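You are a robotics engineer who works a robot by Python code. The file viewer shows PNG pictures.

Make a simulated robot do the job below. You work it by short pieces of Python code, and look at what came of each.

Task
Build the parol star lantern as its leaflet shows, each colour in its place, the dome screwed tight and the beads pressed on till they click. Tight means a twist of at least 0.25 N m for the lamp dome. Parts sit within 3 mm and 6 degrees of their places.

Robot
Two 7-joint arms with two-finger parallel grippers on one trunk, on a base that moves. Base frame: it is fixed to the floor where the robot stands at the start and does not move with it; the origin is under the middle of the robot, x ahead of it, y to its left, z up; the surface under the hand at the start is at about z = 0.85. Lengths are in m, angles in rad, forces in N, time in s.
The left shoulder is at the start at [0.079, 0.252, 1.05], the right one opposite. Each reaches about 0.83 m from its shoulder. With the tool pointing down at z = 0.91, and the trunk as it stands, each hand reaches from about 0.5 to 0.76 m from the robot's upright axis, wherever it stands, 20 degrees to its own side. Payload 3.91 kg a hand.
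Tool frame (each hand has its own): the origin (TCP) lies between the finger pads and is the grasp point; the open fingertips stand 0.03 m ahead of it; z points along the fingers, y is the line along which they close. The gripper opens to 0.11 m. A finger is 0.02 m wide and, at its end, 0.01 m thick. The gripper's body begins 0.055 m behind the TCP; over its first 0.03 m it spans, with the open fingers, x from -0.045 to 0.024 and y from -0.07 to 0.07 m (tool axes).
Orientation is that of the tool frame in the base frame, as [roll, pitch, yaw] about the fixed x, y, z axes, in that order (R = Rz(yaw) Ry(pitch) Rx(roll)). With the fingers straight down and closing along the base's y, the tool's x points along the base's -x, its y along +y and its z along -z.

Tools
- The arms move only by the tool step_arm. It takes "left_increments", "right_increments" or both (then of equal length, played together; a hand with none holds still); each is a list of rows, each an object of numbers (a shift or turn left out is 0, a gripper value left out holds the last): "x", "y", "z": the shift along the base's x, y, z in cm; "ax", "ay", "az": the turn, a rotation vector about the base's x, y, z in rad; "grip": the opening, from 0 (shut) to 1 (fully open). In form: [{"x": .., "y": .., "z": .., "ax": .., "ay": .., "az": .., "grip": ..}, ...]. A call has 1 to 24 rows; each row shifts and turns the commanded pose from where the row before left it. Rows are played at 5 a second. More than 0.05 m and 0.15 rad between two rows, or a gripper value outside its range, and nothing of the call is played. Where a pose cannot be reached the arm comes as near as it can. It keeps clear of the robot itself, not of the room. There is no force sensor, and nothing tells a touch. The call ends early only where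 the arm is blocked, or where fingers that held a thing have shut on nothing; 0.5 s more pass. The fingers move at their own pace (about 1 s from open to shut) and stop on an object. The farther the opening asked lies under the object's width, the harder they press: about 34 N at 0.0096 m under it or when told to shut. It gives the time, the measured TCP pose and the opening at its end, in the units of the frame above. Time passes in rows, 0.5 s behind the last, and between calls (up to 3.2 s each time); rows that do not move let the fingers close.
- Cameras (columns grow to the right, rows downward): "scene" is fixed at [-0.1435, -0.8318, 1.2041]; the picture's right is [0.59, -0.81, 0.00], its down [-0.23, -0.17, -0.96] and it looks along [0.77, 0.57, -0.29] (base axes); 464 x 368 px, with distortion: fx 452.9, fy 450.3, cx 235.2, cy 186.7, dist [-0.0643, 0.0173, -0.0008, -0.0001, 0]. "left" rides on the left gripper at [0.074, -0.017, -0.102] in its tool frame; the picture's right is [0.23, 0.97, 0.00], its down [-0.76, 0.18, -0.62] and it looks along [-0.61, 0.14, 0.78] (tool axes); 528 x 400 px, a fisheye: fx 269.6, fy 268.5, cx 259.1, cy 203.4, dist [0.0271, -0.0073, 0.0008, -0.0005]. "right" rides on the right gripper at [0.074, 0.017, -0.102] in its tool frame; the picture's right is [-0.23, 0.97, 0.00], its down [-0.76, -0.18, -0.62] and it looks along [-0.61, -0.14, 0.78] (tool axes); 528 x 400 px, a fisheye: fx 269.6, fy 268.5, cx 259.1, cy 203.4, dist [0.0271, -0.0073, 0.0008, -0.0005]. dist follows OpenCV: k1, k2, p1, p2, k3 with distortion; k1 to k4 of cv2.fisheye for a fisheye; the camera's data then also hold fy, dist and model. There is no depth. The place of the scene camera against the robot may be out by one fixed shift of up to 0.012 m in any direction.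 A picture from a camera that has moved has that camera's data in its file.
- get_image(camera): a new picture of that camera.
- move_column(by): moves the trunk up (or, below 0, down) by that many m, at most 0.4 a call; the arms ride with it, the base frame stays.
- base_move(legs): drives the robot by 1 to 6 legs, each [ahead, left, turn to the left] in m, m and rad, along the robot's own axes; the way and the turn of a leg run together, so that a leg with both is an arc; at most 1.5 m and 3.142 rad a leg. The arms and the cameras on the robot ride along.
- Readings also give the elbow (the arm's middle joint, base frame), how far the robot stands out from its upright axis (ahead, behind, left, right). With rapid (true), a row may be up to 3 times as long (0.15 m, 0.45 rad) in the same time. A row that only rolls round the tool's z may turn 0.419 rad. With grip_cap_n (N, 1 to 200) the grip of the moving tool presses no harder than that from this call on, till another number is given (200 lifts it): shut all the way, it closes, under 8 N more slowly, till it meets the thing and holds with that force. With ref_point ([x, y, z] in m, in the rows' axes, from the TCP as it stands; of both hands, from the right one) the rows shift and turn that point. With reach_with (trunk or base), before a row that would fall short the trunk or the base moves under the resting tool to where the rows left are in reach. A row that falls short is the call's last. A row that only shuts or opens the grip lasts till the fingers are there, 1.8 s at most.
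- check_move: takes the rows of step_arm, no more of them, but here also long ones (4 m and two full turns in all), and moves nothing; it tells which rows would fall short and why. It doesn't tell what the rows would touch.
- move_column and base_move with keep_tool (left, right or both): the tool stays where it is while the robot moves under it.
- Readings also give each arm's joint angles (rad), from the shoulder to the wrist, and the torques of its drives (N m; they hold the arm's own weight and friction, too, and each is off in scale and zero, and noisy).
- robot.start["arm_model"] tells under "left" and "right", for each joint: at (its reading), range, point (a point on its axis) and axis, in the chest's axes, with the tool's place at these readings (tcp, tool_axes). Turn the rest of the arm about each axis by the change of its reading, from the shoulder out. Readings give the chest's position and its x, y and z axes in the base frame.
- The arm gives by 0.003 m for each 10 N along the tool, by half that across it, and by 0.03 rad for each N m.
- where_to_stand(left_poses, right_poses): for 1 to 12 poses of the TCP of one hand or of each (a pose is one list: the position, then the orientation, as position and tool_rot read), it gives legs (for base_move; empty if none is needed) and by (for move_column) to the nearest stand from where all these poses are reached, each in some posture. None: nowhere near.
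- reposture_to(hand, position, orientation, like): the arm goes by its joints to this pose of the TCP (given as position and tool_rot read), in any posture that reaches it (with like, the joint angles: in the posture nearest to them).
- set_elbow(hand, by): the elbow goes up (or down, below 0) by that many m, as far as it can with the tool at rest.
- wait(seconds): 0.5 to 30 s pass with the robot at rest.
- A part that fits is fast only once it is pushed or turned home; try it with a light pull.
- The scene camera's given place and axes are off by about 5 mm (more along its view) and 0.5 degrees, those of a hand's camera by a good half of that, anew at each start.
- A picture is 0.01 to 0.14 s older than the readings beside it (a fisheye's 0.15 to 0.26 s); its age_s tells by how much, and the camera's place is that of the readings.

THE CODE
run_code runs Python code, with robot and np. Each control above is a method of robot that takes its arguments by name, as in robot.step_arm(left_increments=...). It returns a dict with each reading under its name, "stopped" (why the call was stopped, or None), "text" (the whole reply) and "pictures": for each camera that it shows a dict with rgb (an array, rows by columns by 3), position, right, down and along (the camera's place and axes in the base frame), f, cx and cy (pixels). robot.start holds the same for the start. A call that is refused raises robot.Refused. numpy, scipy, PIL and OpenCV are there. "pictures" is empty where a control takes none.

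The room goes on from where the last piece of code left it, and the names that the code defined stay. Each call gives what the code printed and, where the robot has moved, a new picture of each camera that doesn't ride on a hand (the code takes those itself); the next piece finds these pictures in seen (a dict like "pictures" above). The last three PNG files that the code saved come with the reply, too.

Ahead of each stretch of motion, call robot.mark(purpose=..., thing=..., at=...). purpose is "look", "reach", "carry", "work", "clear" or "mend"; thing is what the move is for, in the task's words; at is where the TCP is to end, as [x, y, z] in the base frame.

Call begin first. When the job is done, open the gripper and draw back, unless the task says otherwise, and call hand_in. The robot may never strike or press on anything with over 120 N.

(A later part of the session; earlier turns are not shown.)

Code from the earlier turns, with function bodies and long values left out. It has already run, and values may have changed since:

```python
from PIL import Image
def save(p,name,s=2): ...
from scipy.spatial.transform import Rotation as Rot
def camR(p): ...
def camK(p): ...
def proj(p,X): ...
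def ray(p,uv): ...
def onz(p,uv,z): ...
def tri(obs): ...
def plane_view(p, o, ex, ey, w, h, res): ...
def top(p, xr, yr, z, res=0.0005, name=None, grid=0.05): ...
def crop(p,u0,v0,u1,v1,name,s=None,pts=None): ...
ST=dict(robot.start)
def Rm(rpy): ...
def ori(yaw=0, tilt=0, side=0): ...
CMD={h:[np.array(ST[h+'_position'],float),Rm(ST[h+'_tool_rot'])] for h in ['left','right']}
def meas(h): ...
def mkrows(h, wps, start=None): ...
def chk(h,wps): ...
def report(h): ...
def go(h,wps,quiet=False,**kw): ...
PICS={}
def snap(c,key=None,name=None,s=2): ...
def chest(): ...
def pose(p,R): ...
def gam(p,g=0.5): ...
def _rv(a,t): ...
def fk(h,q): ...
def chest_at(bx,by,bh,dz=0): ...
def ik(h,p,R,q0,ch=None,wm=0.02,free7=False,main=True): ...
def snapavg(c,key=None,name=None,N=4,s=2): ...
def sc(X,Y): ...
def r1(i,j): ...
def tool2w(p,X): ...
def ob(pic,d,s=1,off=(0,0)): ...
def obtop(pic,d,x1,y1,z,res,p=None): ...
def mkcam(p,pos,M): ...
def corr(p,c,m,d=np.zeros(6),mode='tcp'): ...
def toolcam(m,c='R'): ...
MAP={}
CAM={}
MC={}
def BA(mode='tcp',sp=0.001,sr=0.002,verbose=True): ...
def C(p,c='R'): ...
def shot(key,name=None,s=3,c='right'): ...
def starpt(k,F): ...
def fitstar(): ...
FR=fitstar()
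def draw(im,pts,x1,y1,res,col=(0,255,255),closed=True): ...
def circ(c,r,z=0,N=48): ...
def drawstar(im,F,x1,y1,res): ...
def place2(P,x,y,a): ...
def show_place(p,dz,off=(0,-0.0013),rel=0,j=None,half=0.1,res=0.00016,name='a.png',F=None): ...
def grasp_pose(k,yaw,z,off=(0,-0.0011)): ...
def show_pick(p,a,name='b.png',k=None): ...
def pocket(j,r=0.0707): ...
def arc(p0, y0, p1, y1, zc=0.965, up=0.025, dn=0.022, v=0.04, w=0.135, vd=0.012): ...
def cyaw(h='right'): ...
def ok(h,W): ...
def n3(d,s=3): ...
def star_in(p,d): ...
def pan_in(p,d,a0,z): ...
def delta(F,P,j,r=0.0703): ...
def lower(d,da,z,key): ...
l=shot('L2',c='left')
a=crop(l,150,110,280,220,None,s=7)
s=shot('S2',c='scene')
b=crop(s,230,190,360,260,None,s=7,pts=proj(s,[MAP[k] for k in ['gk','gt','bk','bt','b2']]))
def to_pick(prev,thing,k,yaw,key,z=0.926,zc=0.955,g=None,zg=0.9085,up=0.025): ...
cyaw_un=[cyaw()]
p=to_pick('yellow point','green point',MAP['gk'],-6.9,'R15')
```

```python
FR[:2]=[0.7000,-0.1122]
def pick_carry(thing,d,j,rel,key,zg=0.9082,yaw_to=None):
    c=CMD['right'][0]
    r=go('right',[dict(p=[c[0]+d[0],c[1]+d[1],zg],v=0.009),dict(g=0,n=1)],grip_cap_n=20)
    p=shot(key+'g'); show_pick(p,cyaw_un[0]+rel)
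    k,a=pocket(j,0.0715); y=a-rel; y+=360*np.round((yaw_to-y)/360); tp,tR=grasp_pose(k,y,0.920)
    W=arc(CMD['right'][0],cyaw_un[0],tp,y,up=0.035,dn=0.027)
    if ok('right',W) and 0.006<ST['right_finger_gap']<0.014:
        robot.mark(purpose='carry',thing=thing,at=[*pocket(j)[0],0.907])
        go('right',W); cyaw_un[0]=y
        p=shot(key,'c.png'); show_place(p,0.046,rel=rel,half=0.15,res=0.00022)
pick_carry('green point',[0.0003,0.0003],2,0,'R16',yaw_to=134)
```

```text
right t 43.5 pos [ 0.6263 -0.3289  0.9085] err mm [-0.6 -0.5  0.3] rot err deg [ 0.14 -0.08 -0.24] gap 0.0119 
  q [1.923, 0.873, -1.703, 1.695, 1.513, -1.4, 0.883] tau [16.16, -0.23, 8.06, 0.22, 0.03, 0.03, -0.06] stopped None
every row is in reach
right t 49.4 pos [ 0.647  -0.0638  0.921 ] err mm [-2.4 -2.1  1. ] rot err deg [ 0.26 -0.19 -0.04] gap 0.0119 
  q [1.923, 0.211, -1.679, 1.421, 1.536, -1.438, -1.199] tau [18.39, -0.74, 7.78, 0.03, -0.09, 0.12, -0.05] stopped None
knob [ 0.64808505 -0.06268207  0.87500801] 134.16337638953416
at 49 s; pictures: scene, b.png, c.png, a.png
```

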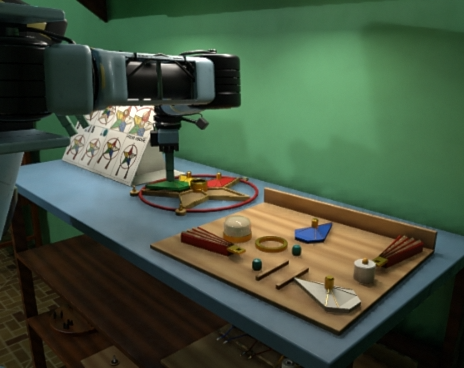

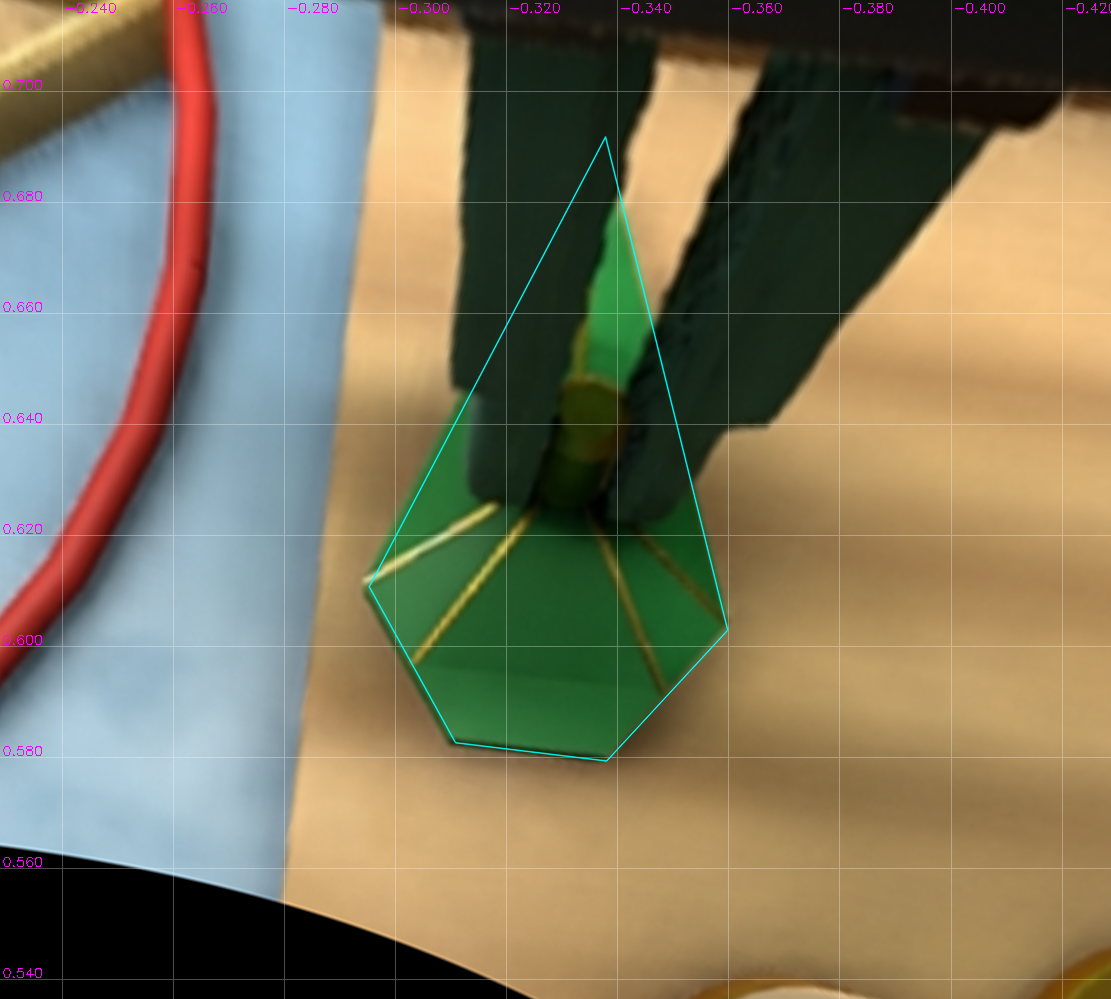

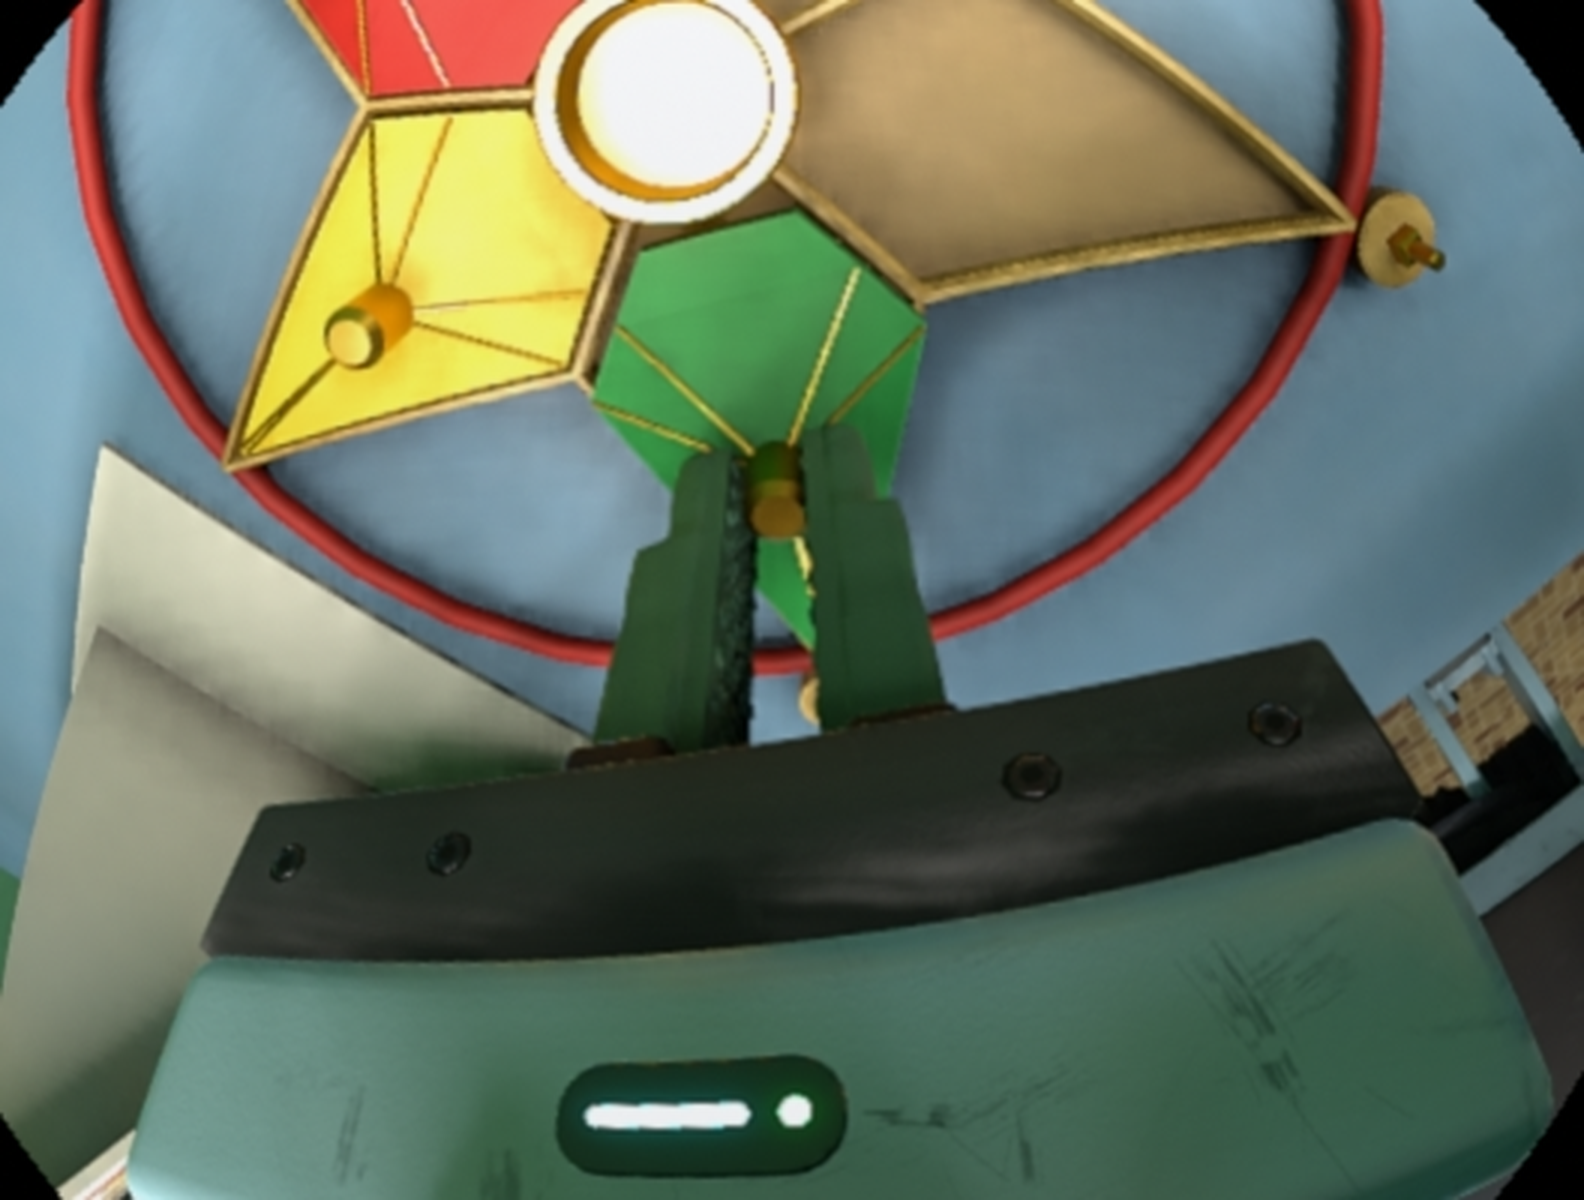

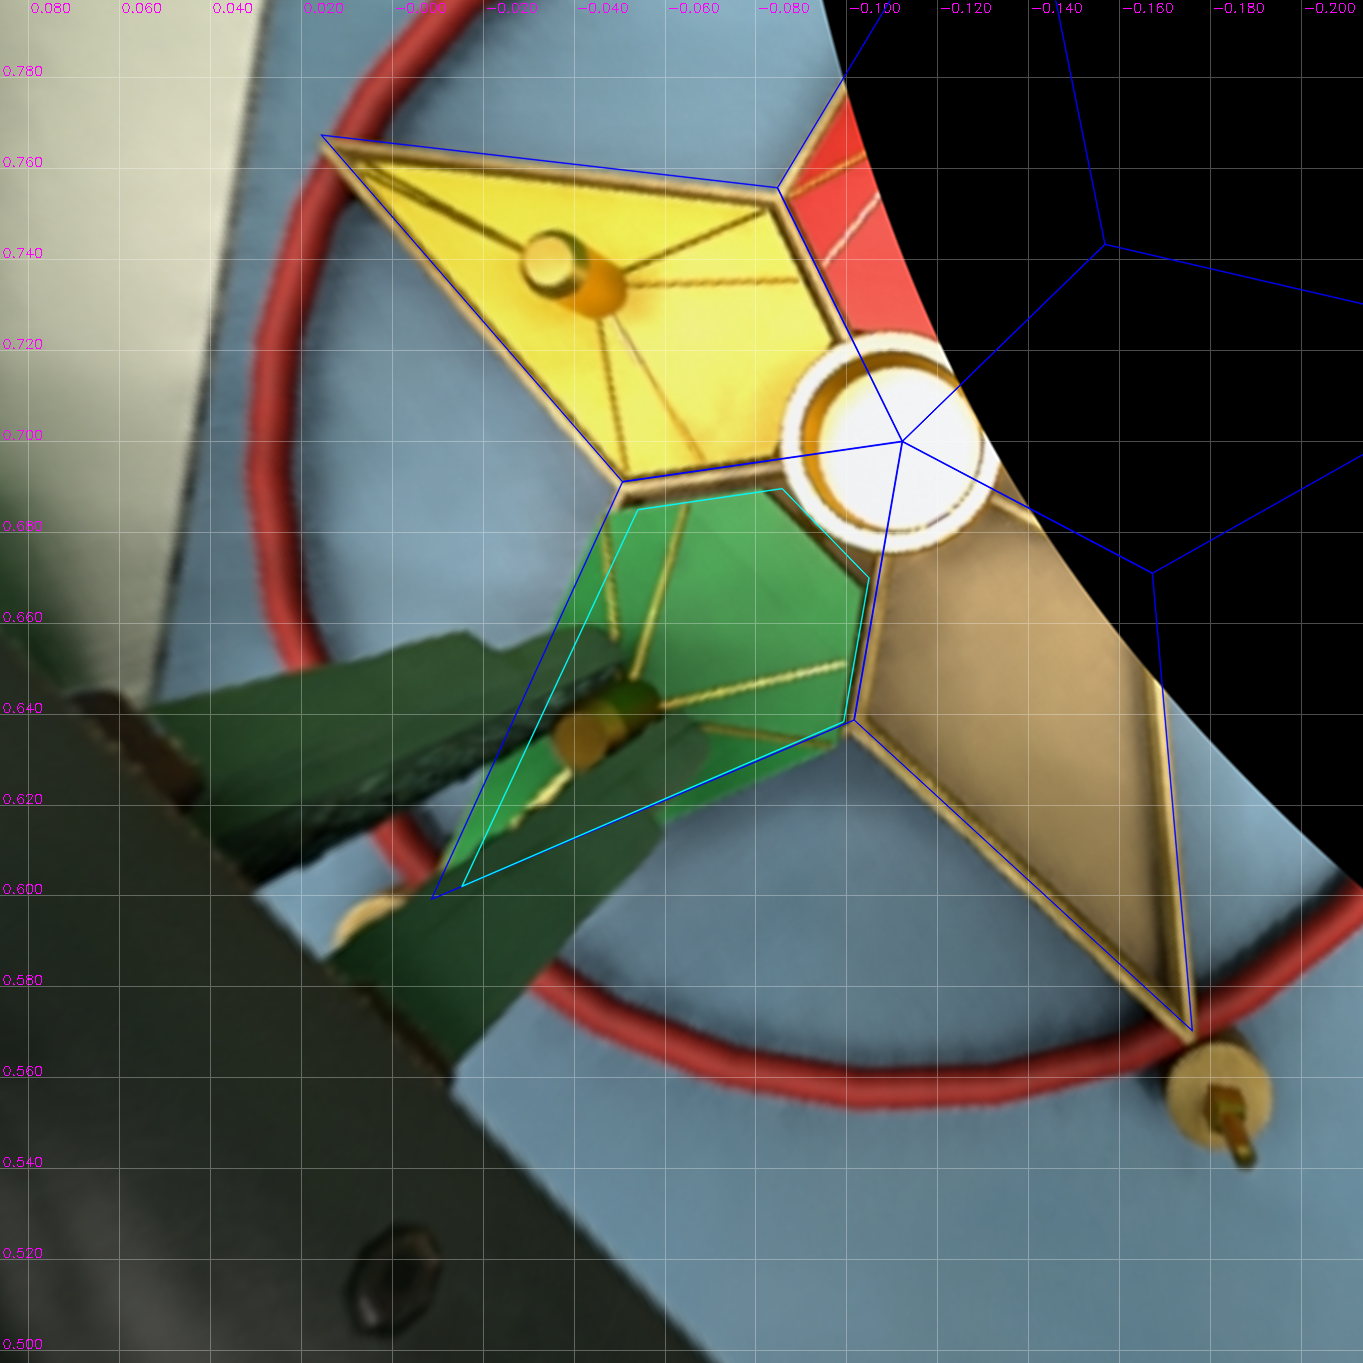

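```python
def fkw(h):
    c,Rc=chest(); u,s_,vt=np.linalg.svd(Rc); Rc=u@vt; a,B,_,_=fk(h,ST[h+'_joint angles']); return c+Rc@a,Rot.from_matrix(Rc@B)
def snap(c,key=None,name=None,s=2):
    r=robot.get_image(camera=c); p=r['pictures'][c]
    if c!='scene': p['tcp']=meas(c); p['cmd']=(CMD[c][0].copy(),CMD[c][1]); p['fk']=fkw(c)
    if key: PICS[key]=p
    if name: save(p,name,s)
    return p
p=CAM['R16']
print('fk',fkw('right')[0],'cmd',CMD['right'][0],'cam',corr(PICS['R16'],'R',MC['R'],mode='cam')['tcp'][0],'read',meas('right')[0])
sd=dict(i_ry=(364,105),i_yg=(578,374),i_gb=(924,298),t_y=(227,466),t_b=(1353,224)); ob('R16',sd,3); ob('R16',dict(p2=(1436,261),hub=(666,96)),3)
ob('R12',dict(i_wr=(375,102),i_ry=(586,372),i_yg=(928,293),t_r=(232,465),t_g=(1354,221),p1=(1437,257),hub=(678,95)),3)
F=star_in(p,n3(sd))
P=pan_in(p,n3(dict(br=(639,253),bl=(796,211),sl=(927,323),sr=(592,402))),134,p['tcp'][0][2]-0.0455)
d,da=delta(F,P,2)
if np.linalg.norm(d)<0.004: lower(d,da,0.9063,'R17')
```

```text
fk [ 0.64873948 -0.0631549   0.92138983] cmd [ 0.64936409 -0.06170777  0.92      ] cam [ 0.64799965 -0.06190937  0.92250797] read [ 0.647  -0.0638  0.921 ]
star [ 0.6978 -0.1124 -9.8958  0.8618] [ 0.6 -0.3  0.2  0.2 -0.5 -0.2 -0.6  0.6  0.1 -0.1 -0.4]
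panel [ 6.469000e-01 -6.350000e-02  1.351635e+02  8.770000e-01] [ 1.  -0.7 -1.1  0.1 -0.5  0.3  0.6  0.1  1. ] dz 0.04404664873826569
shift mm [2.  1.6] deg -1.06 height above rim 0.015186943209556936
right t 50.5 pos [ 0.6496 -0.0612  0.908 ] err mm [-1.8 -1.   1.7] rot err deg [-0.02  0.19 -0.07] gap 0.0119 
  q [1.901, 0.195, -1.688, 1.389, 1.524, -1.429, -1.194] tau [17.92, -0.32, 7.17, 0.5, 0.01, 0.14, 0.01] stopped None
at 50 s; pictures: scene, b.png, c.png
```

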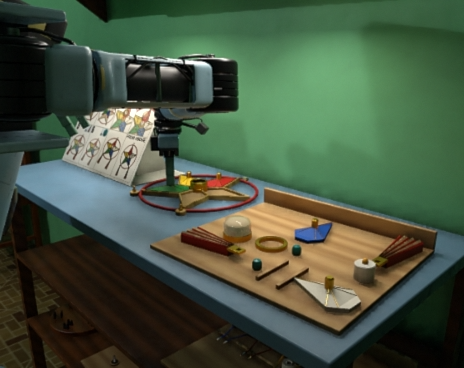

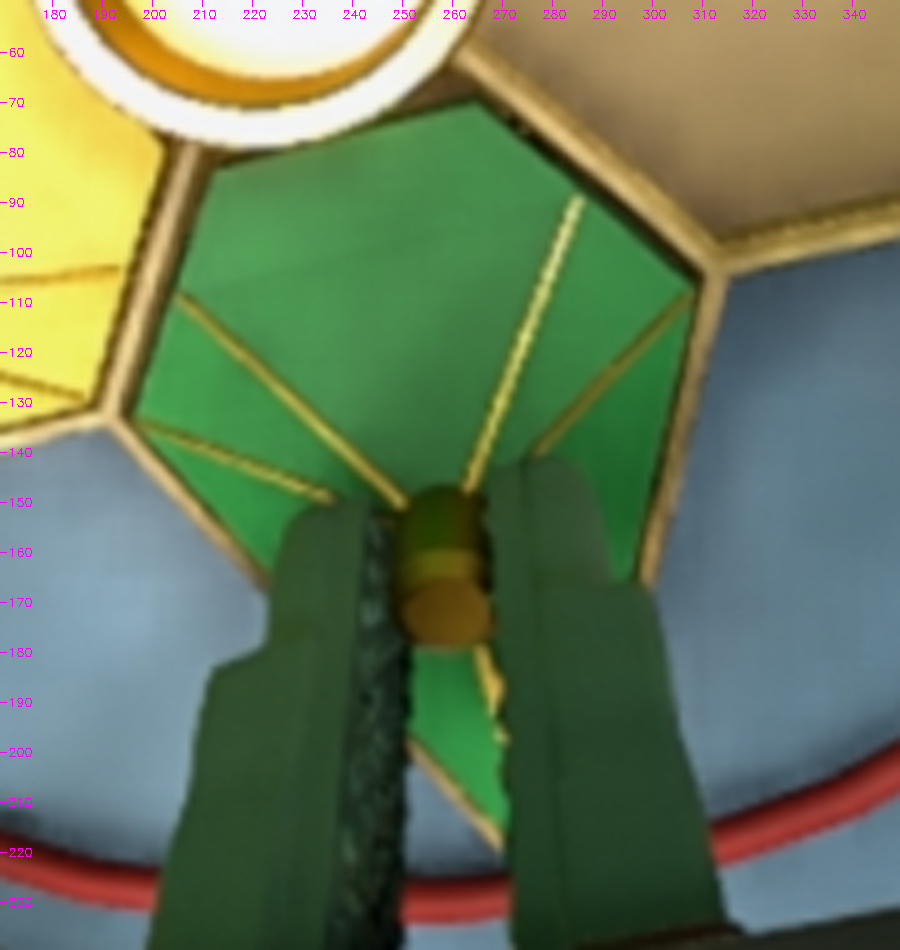

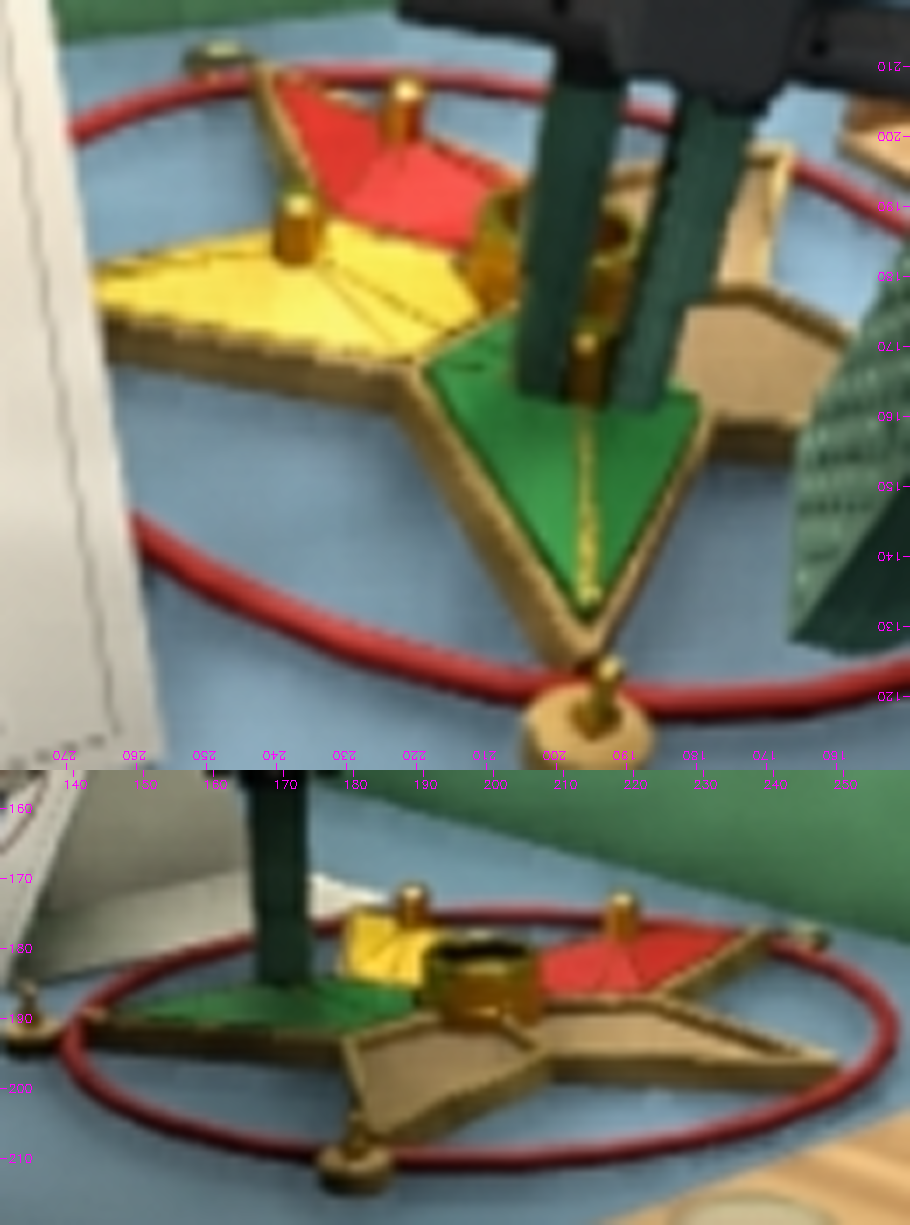

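```python
go('right',[dict(p=CMD['right'][0]+[0.0004,-0.0004,-0.0012],n=1)],quiet=True)
robot.mark(purpose='clear',thing='green point',at=(CMD['right'][0]+[0,0,0.025]).tolist())
go('right',[dict(g=0.034,n=1)],quiet=True)
p=shot('R18'); crop(p,170,50,350,240,'c.png')
cyaw_un[0]=cyaw()
p=to_pick('green point','blue point',MAP['bk'],172.9,'R19'); show_pick(p,-7.1)
```

```text
every row is in reach
right t 55.4 pos [ 0.6062 -0.486   0.9254] err mm [-1.3 -0.8 -0.6] rot err deg [ 0.23  0.14 -0.18] gap 0.0338 
  q [1.937, 1.138, -1.684, 1.564, 1.56, -1.424, -2.658] tau [14.35, 0.22, 8.05, 0.2, -0.06, 0.09, 0.01] stopped None
at 55 s; pictures: scene, c.png, a.png, b.png
```

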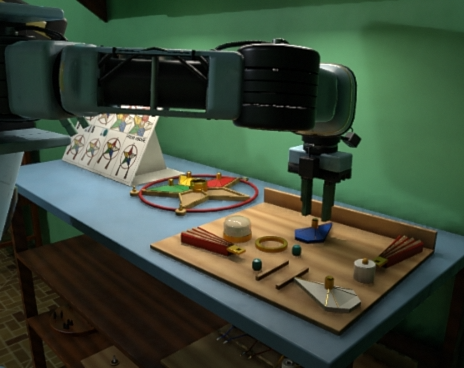

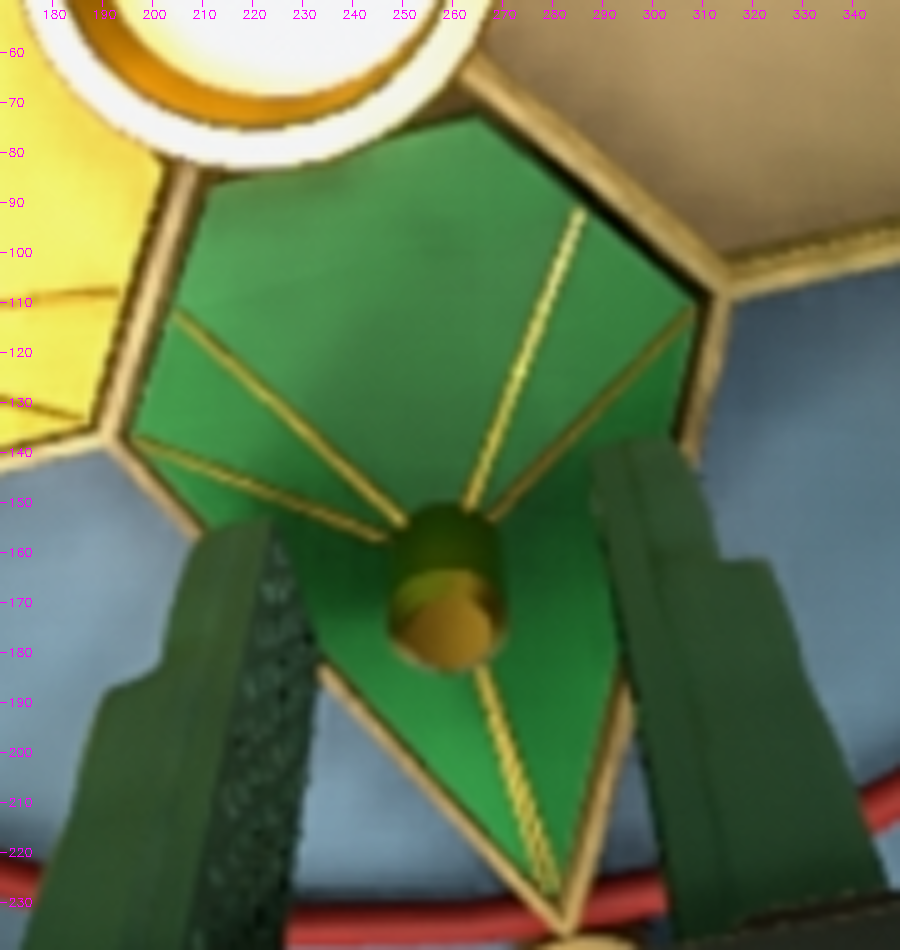

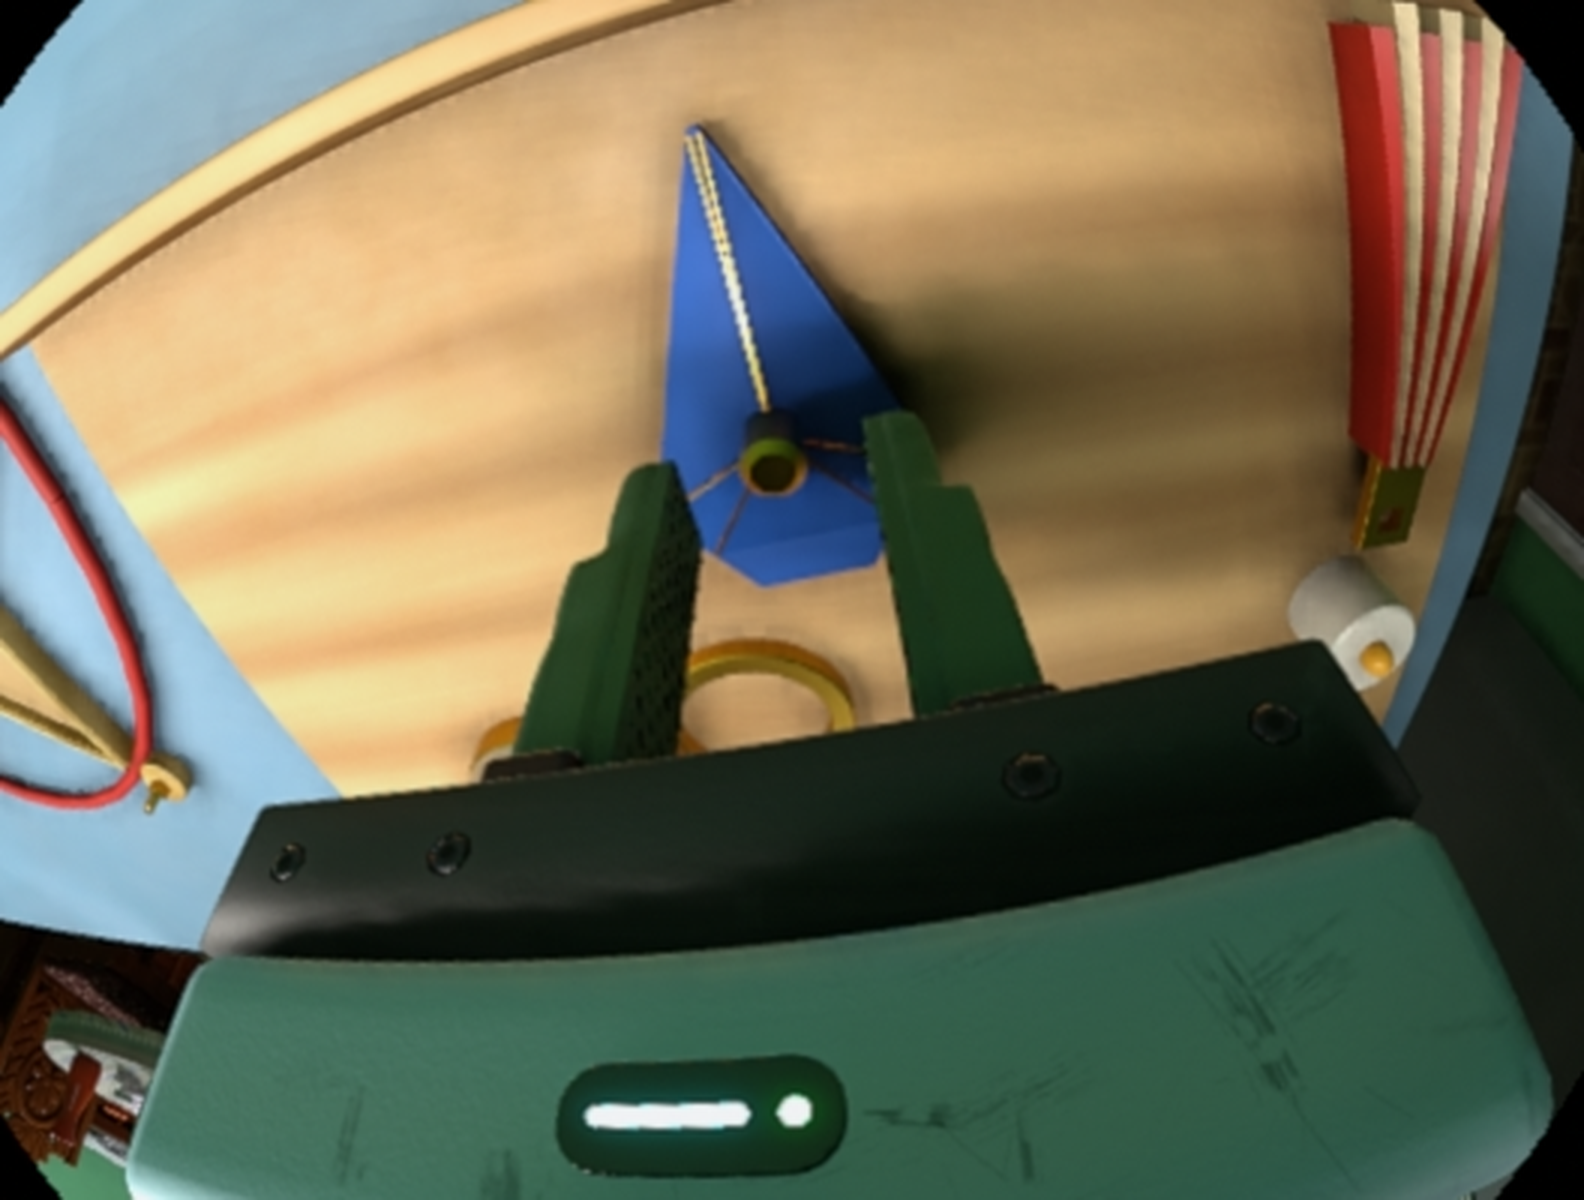

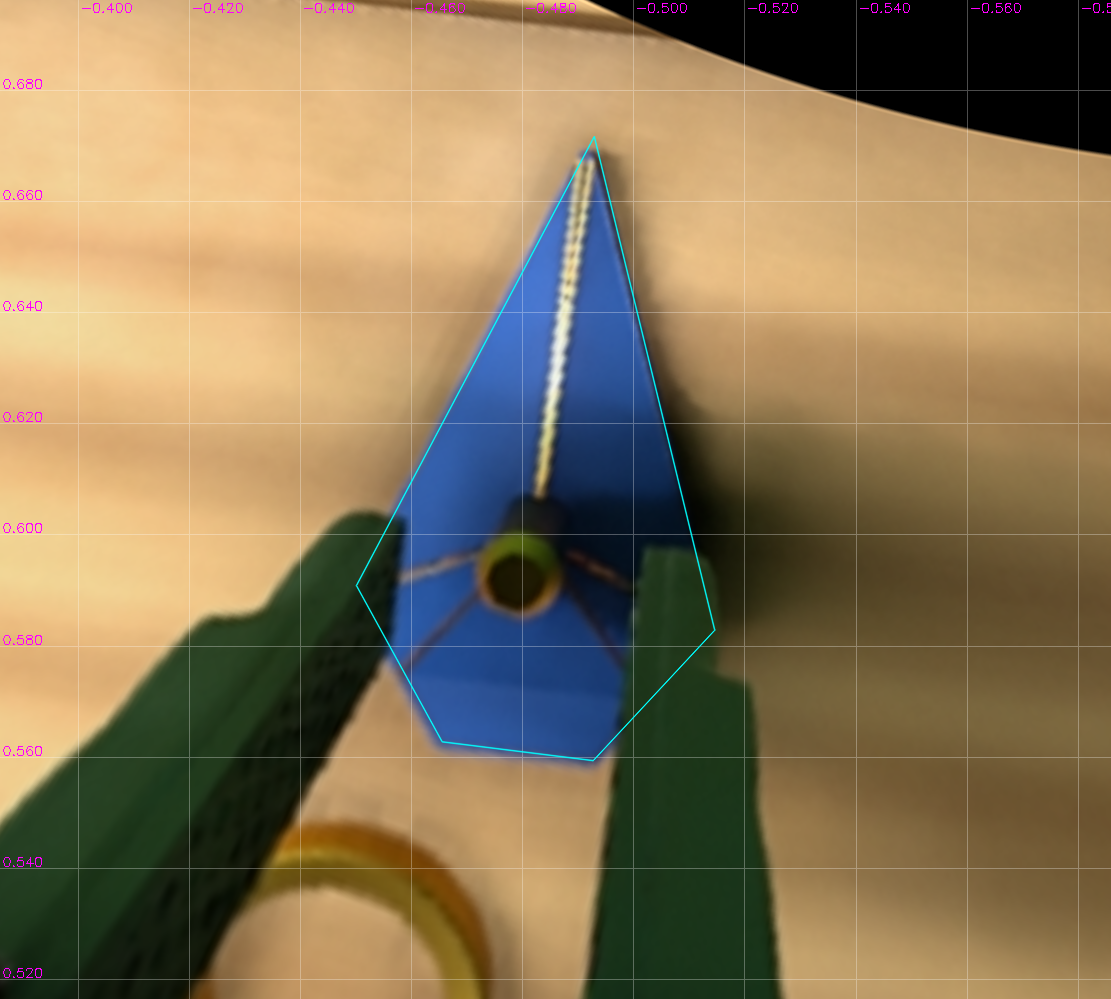

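```python
ob('R19',dict(bk=(773,470),flame=(1377,660),p2=(150,807),e2=(1389,517)),3)
ob('R9',dict(bk=(1202,434),flame=(192,152),e2=(303,325)),3)
pick_carry('blue point',[-0.0005,0.0003],3,-180,'R20',yaw_to=26)
```

```text
right t 57.4 pos [ 0.607  -0.4845  0.9081] err mm [-0.   0.4 -0.1] rot err deg [ 0.11  0.16 -0.18] gap 0.0119 
  q [1.901, 1.129, -1.689, 1.555, 1.545, -1.389, -2.655] tau [14.11, 1.16, 8.18, 0.02, 0.03, 0.03, -0.03] stopped None
every row is in reach
right t 63.3 pos [ 0.6349 -0.1429  0.9204] err mm [-0.5 -0.1  0.4] rot err deg [-0.08 -0.17  0.02] gap 0.0119 
  q [1.939, 0.443, -1.698, 1.616, 1.527, -1.429, 0.651] tau [18.69, -0.39, 8.22, 0.3, 0.04, 0.01, -0.03] stopped None
knob [ 0.63560954 -0.1441326   0.87440362] -153.78187221311296
at 63 s; pictures: scene, b.png, c.png, a.png
```

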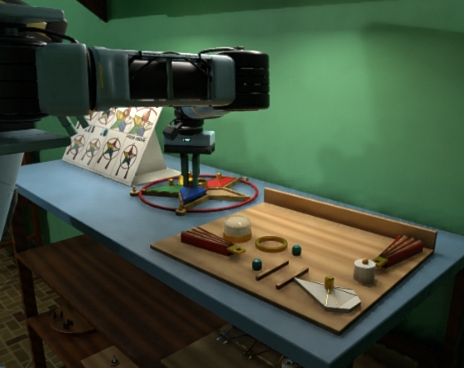

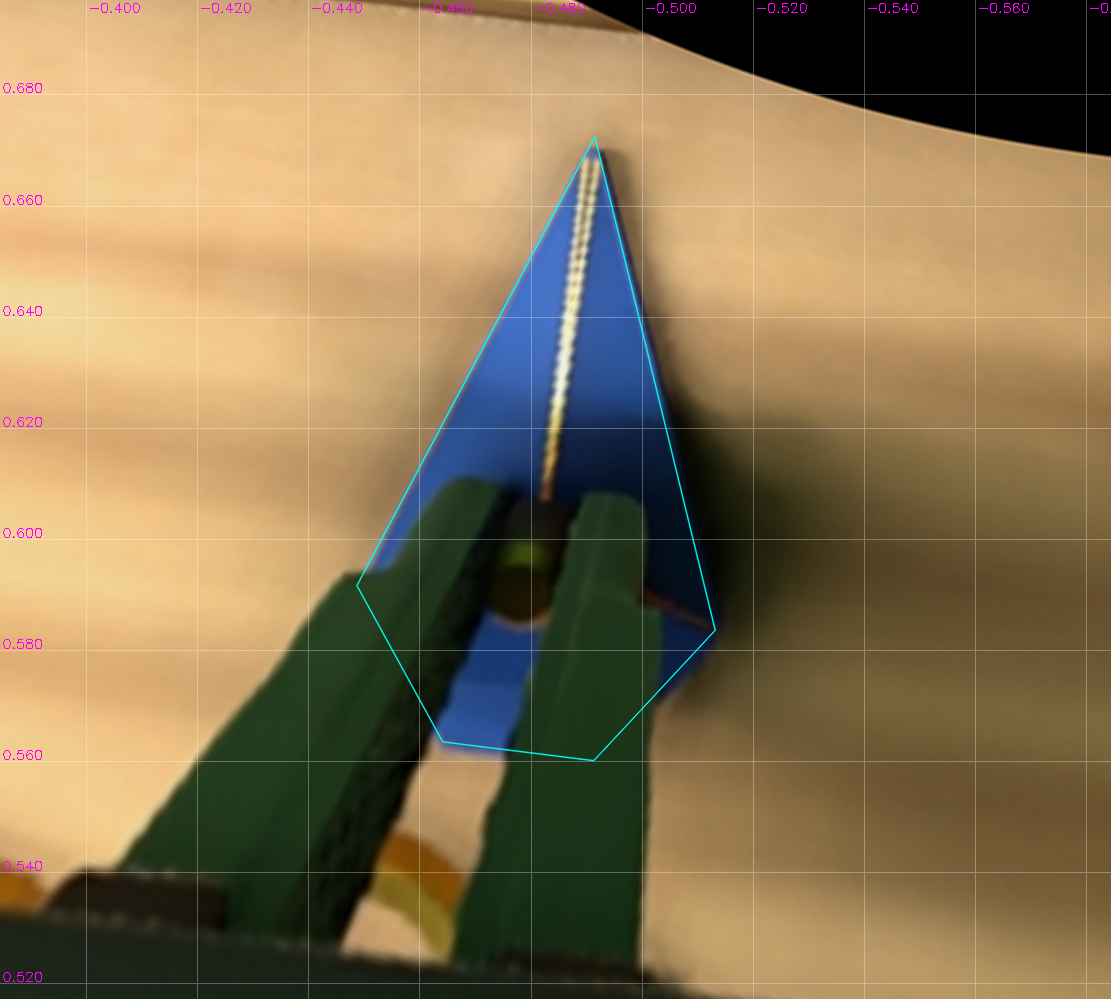

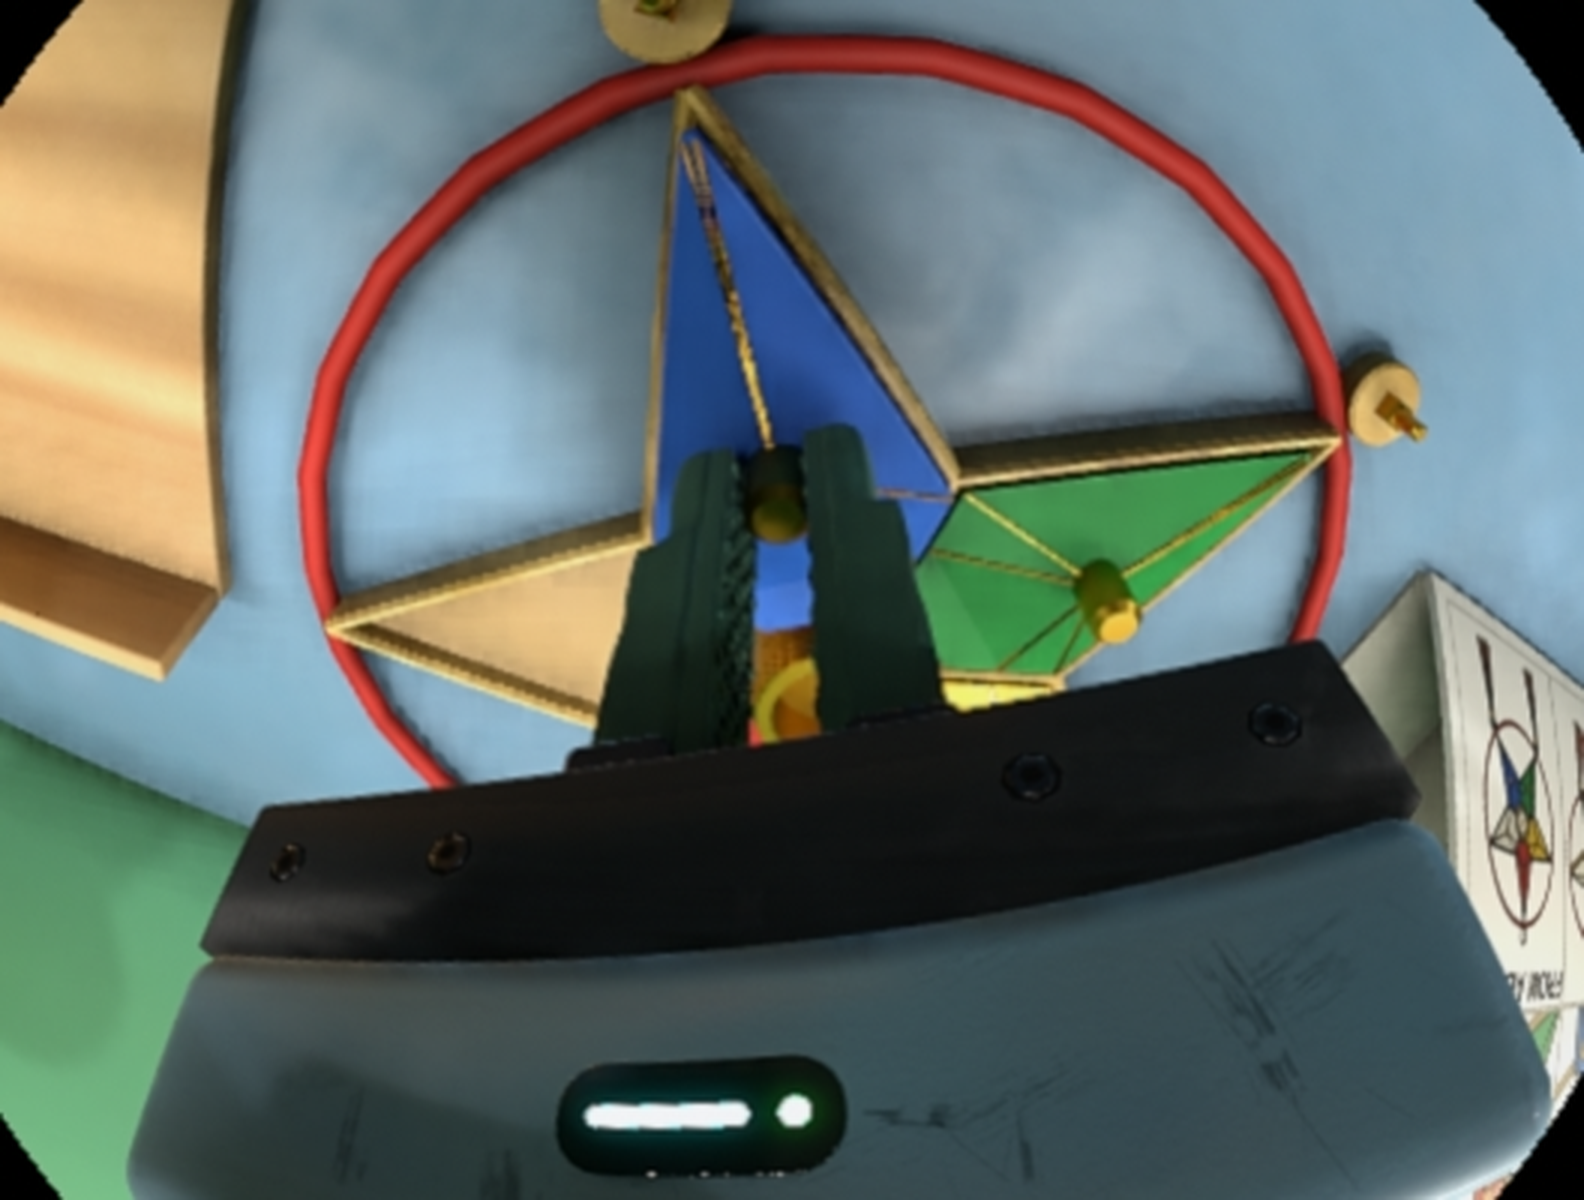

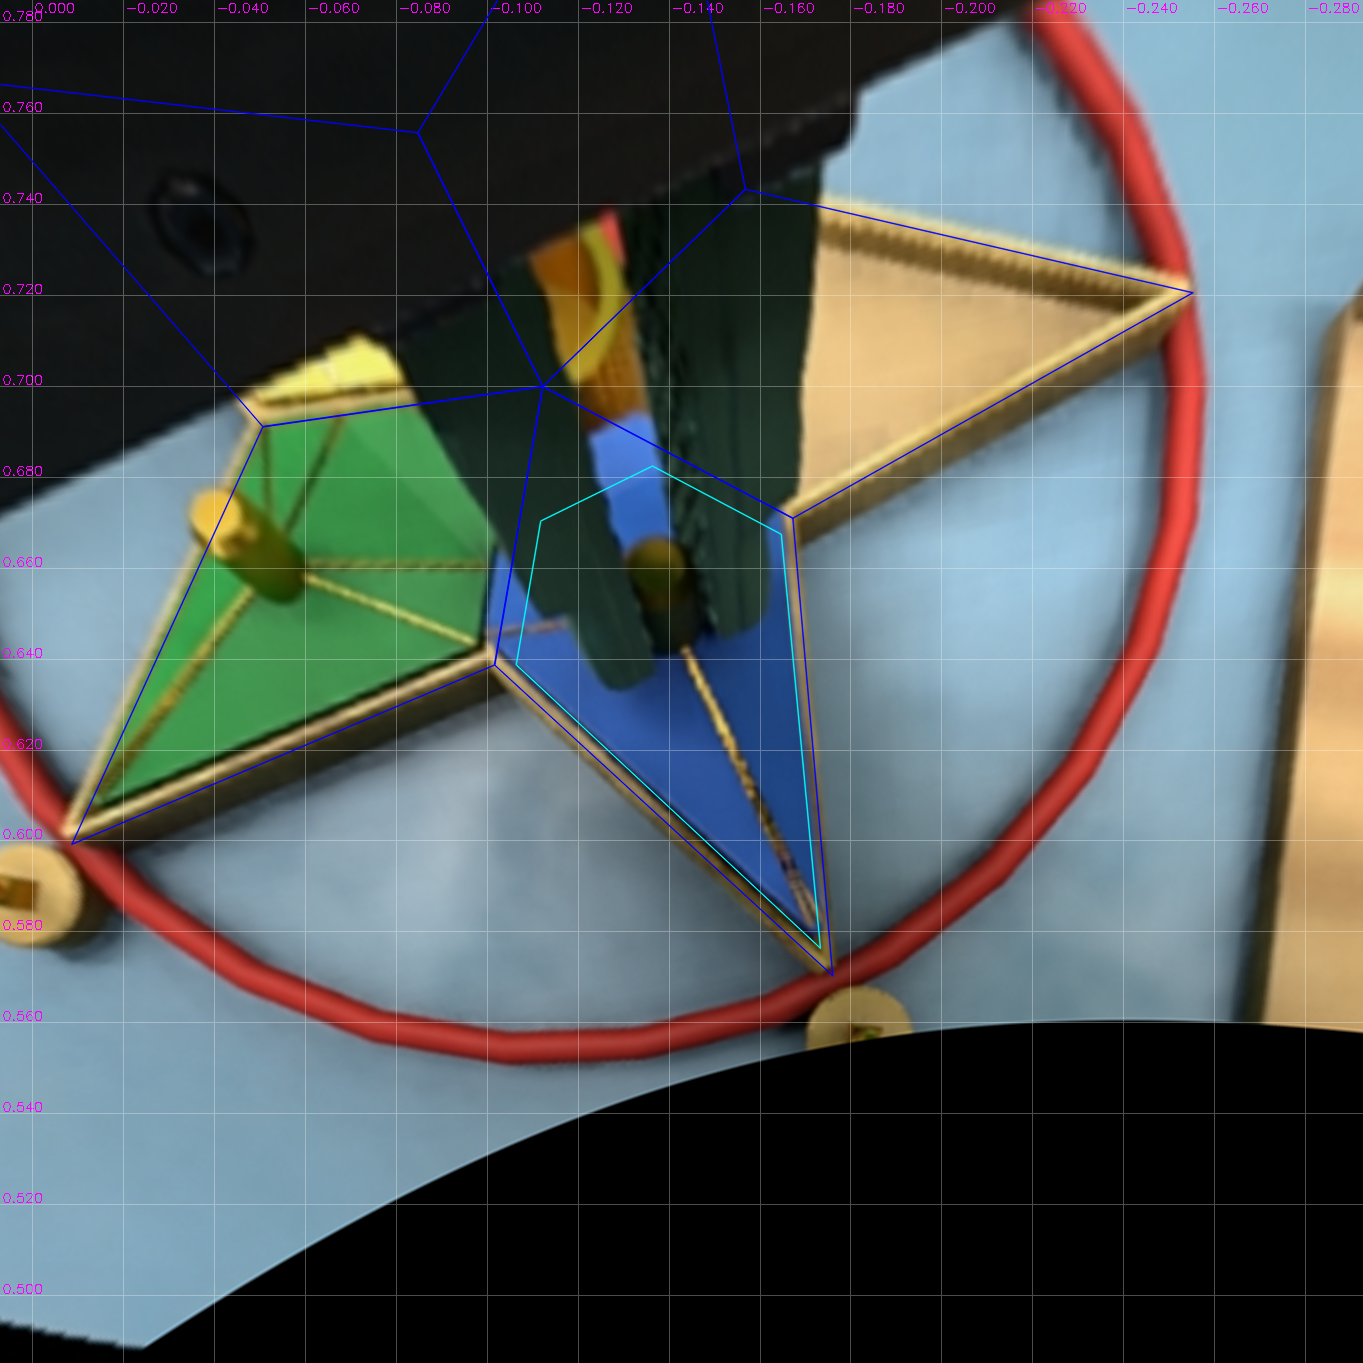

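```python
p=CAM['R20']
print('fk',fkw('right')[0],'cmd',CMD['right'][0],'cam',corr(PICS['R20'],'R',MC['R'],mode='cam')['tcp'][0],'read',meas('right')[0])
sd=dict(t_b=(688,88),t_g=(1341,438),t_w=(330,627),i_gb=(956,485),i_bw=(647,536),i_yg=(1061,682)); ob('R20',sd,3); ob('R20',dict(p1=(1419,432)),3)
F=star_in(p,n3(sd))
t,R=p['tcp']; k=t+R.apply([-0.0002,-0.0007,0.045]); P=np.array([k[0],k[1],-153.7,k[2]])
d,da=delta(F,P,3,0.070)
if np.linalg.norm(d)<0.005: lower(d,da,0.9058,'R21')
```

```text
fk [ 0.6348174  -0.14483004  0.92106137] cmd [ 0.63536037 -0.14278068  0.92      ] cam [ 0.6348357  -0.14263281  0.9218049 ] read [ 0.6349 -0.1429  0.9204]
star [  0.7017  -0.111  -10.       0.8626] [ 0.3  0.2 -0.1  0.4 -1.   0.8  0.8 -1.5  0.5  1.4 -1.2 -1.2  0.1]
shift mm [3.2 1.9] deg -0.3 height above rim 0.012787740449958784
right t 64.2 pos [ 0.6381 -0.1408  0.9079] err mm [-0.5  0.1  2.1] rot err deg [-0.24 -0.24  0.2 ] gap 0.0119 
  q [1.916, 0.428, -1.705, 1.59, 1.506, -1.415, 0.644] tau [16.12, -1.84, 7.7, 0.85, 0.22, 0.5, -0.04] stopped None
at 64 s; pictures: scene, b.png, c.png
```

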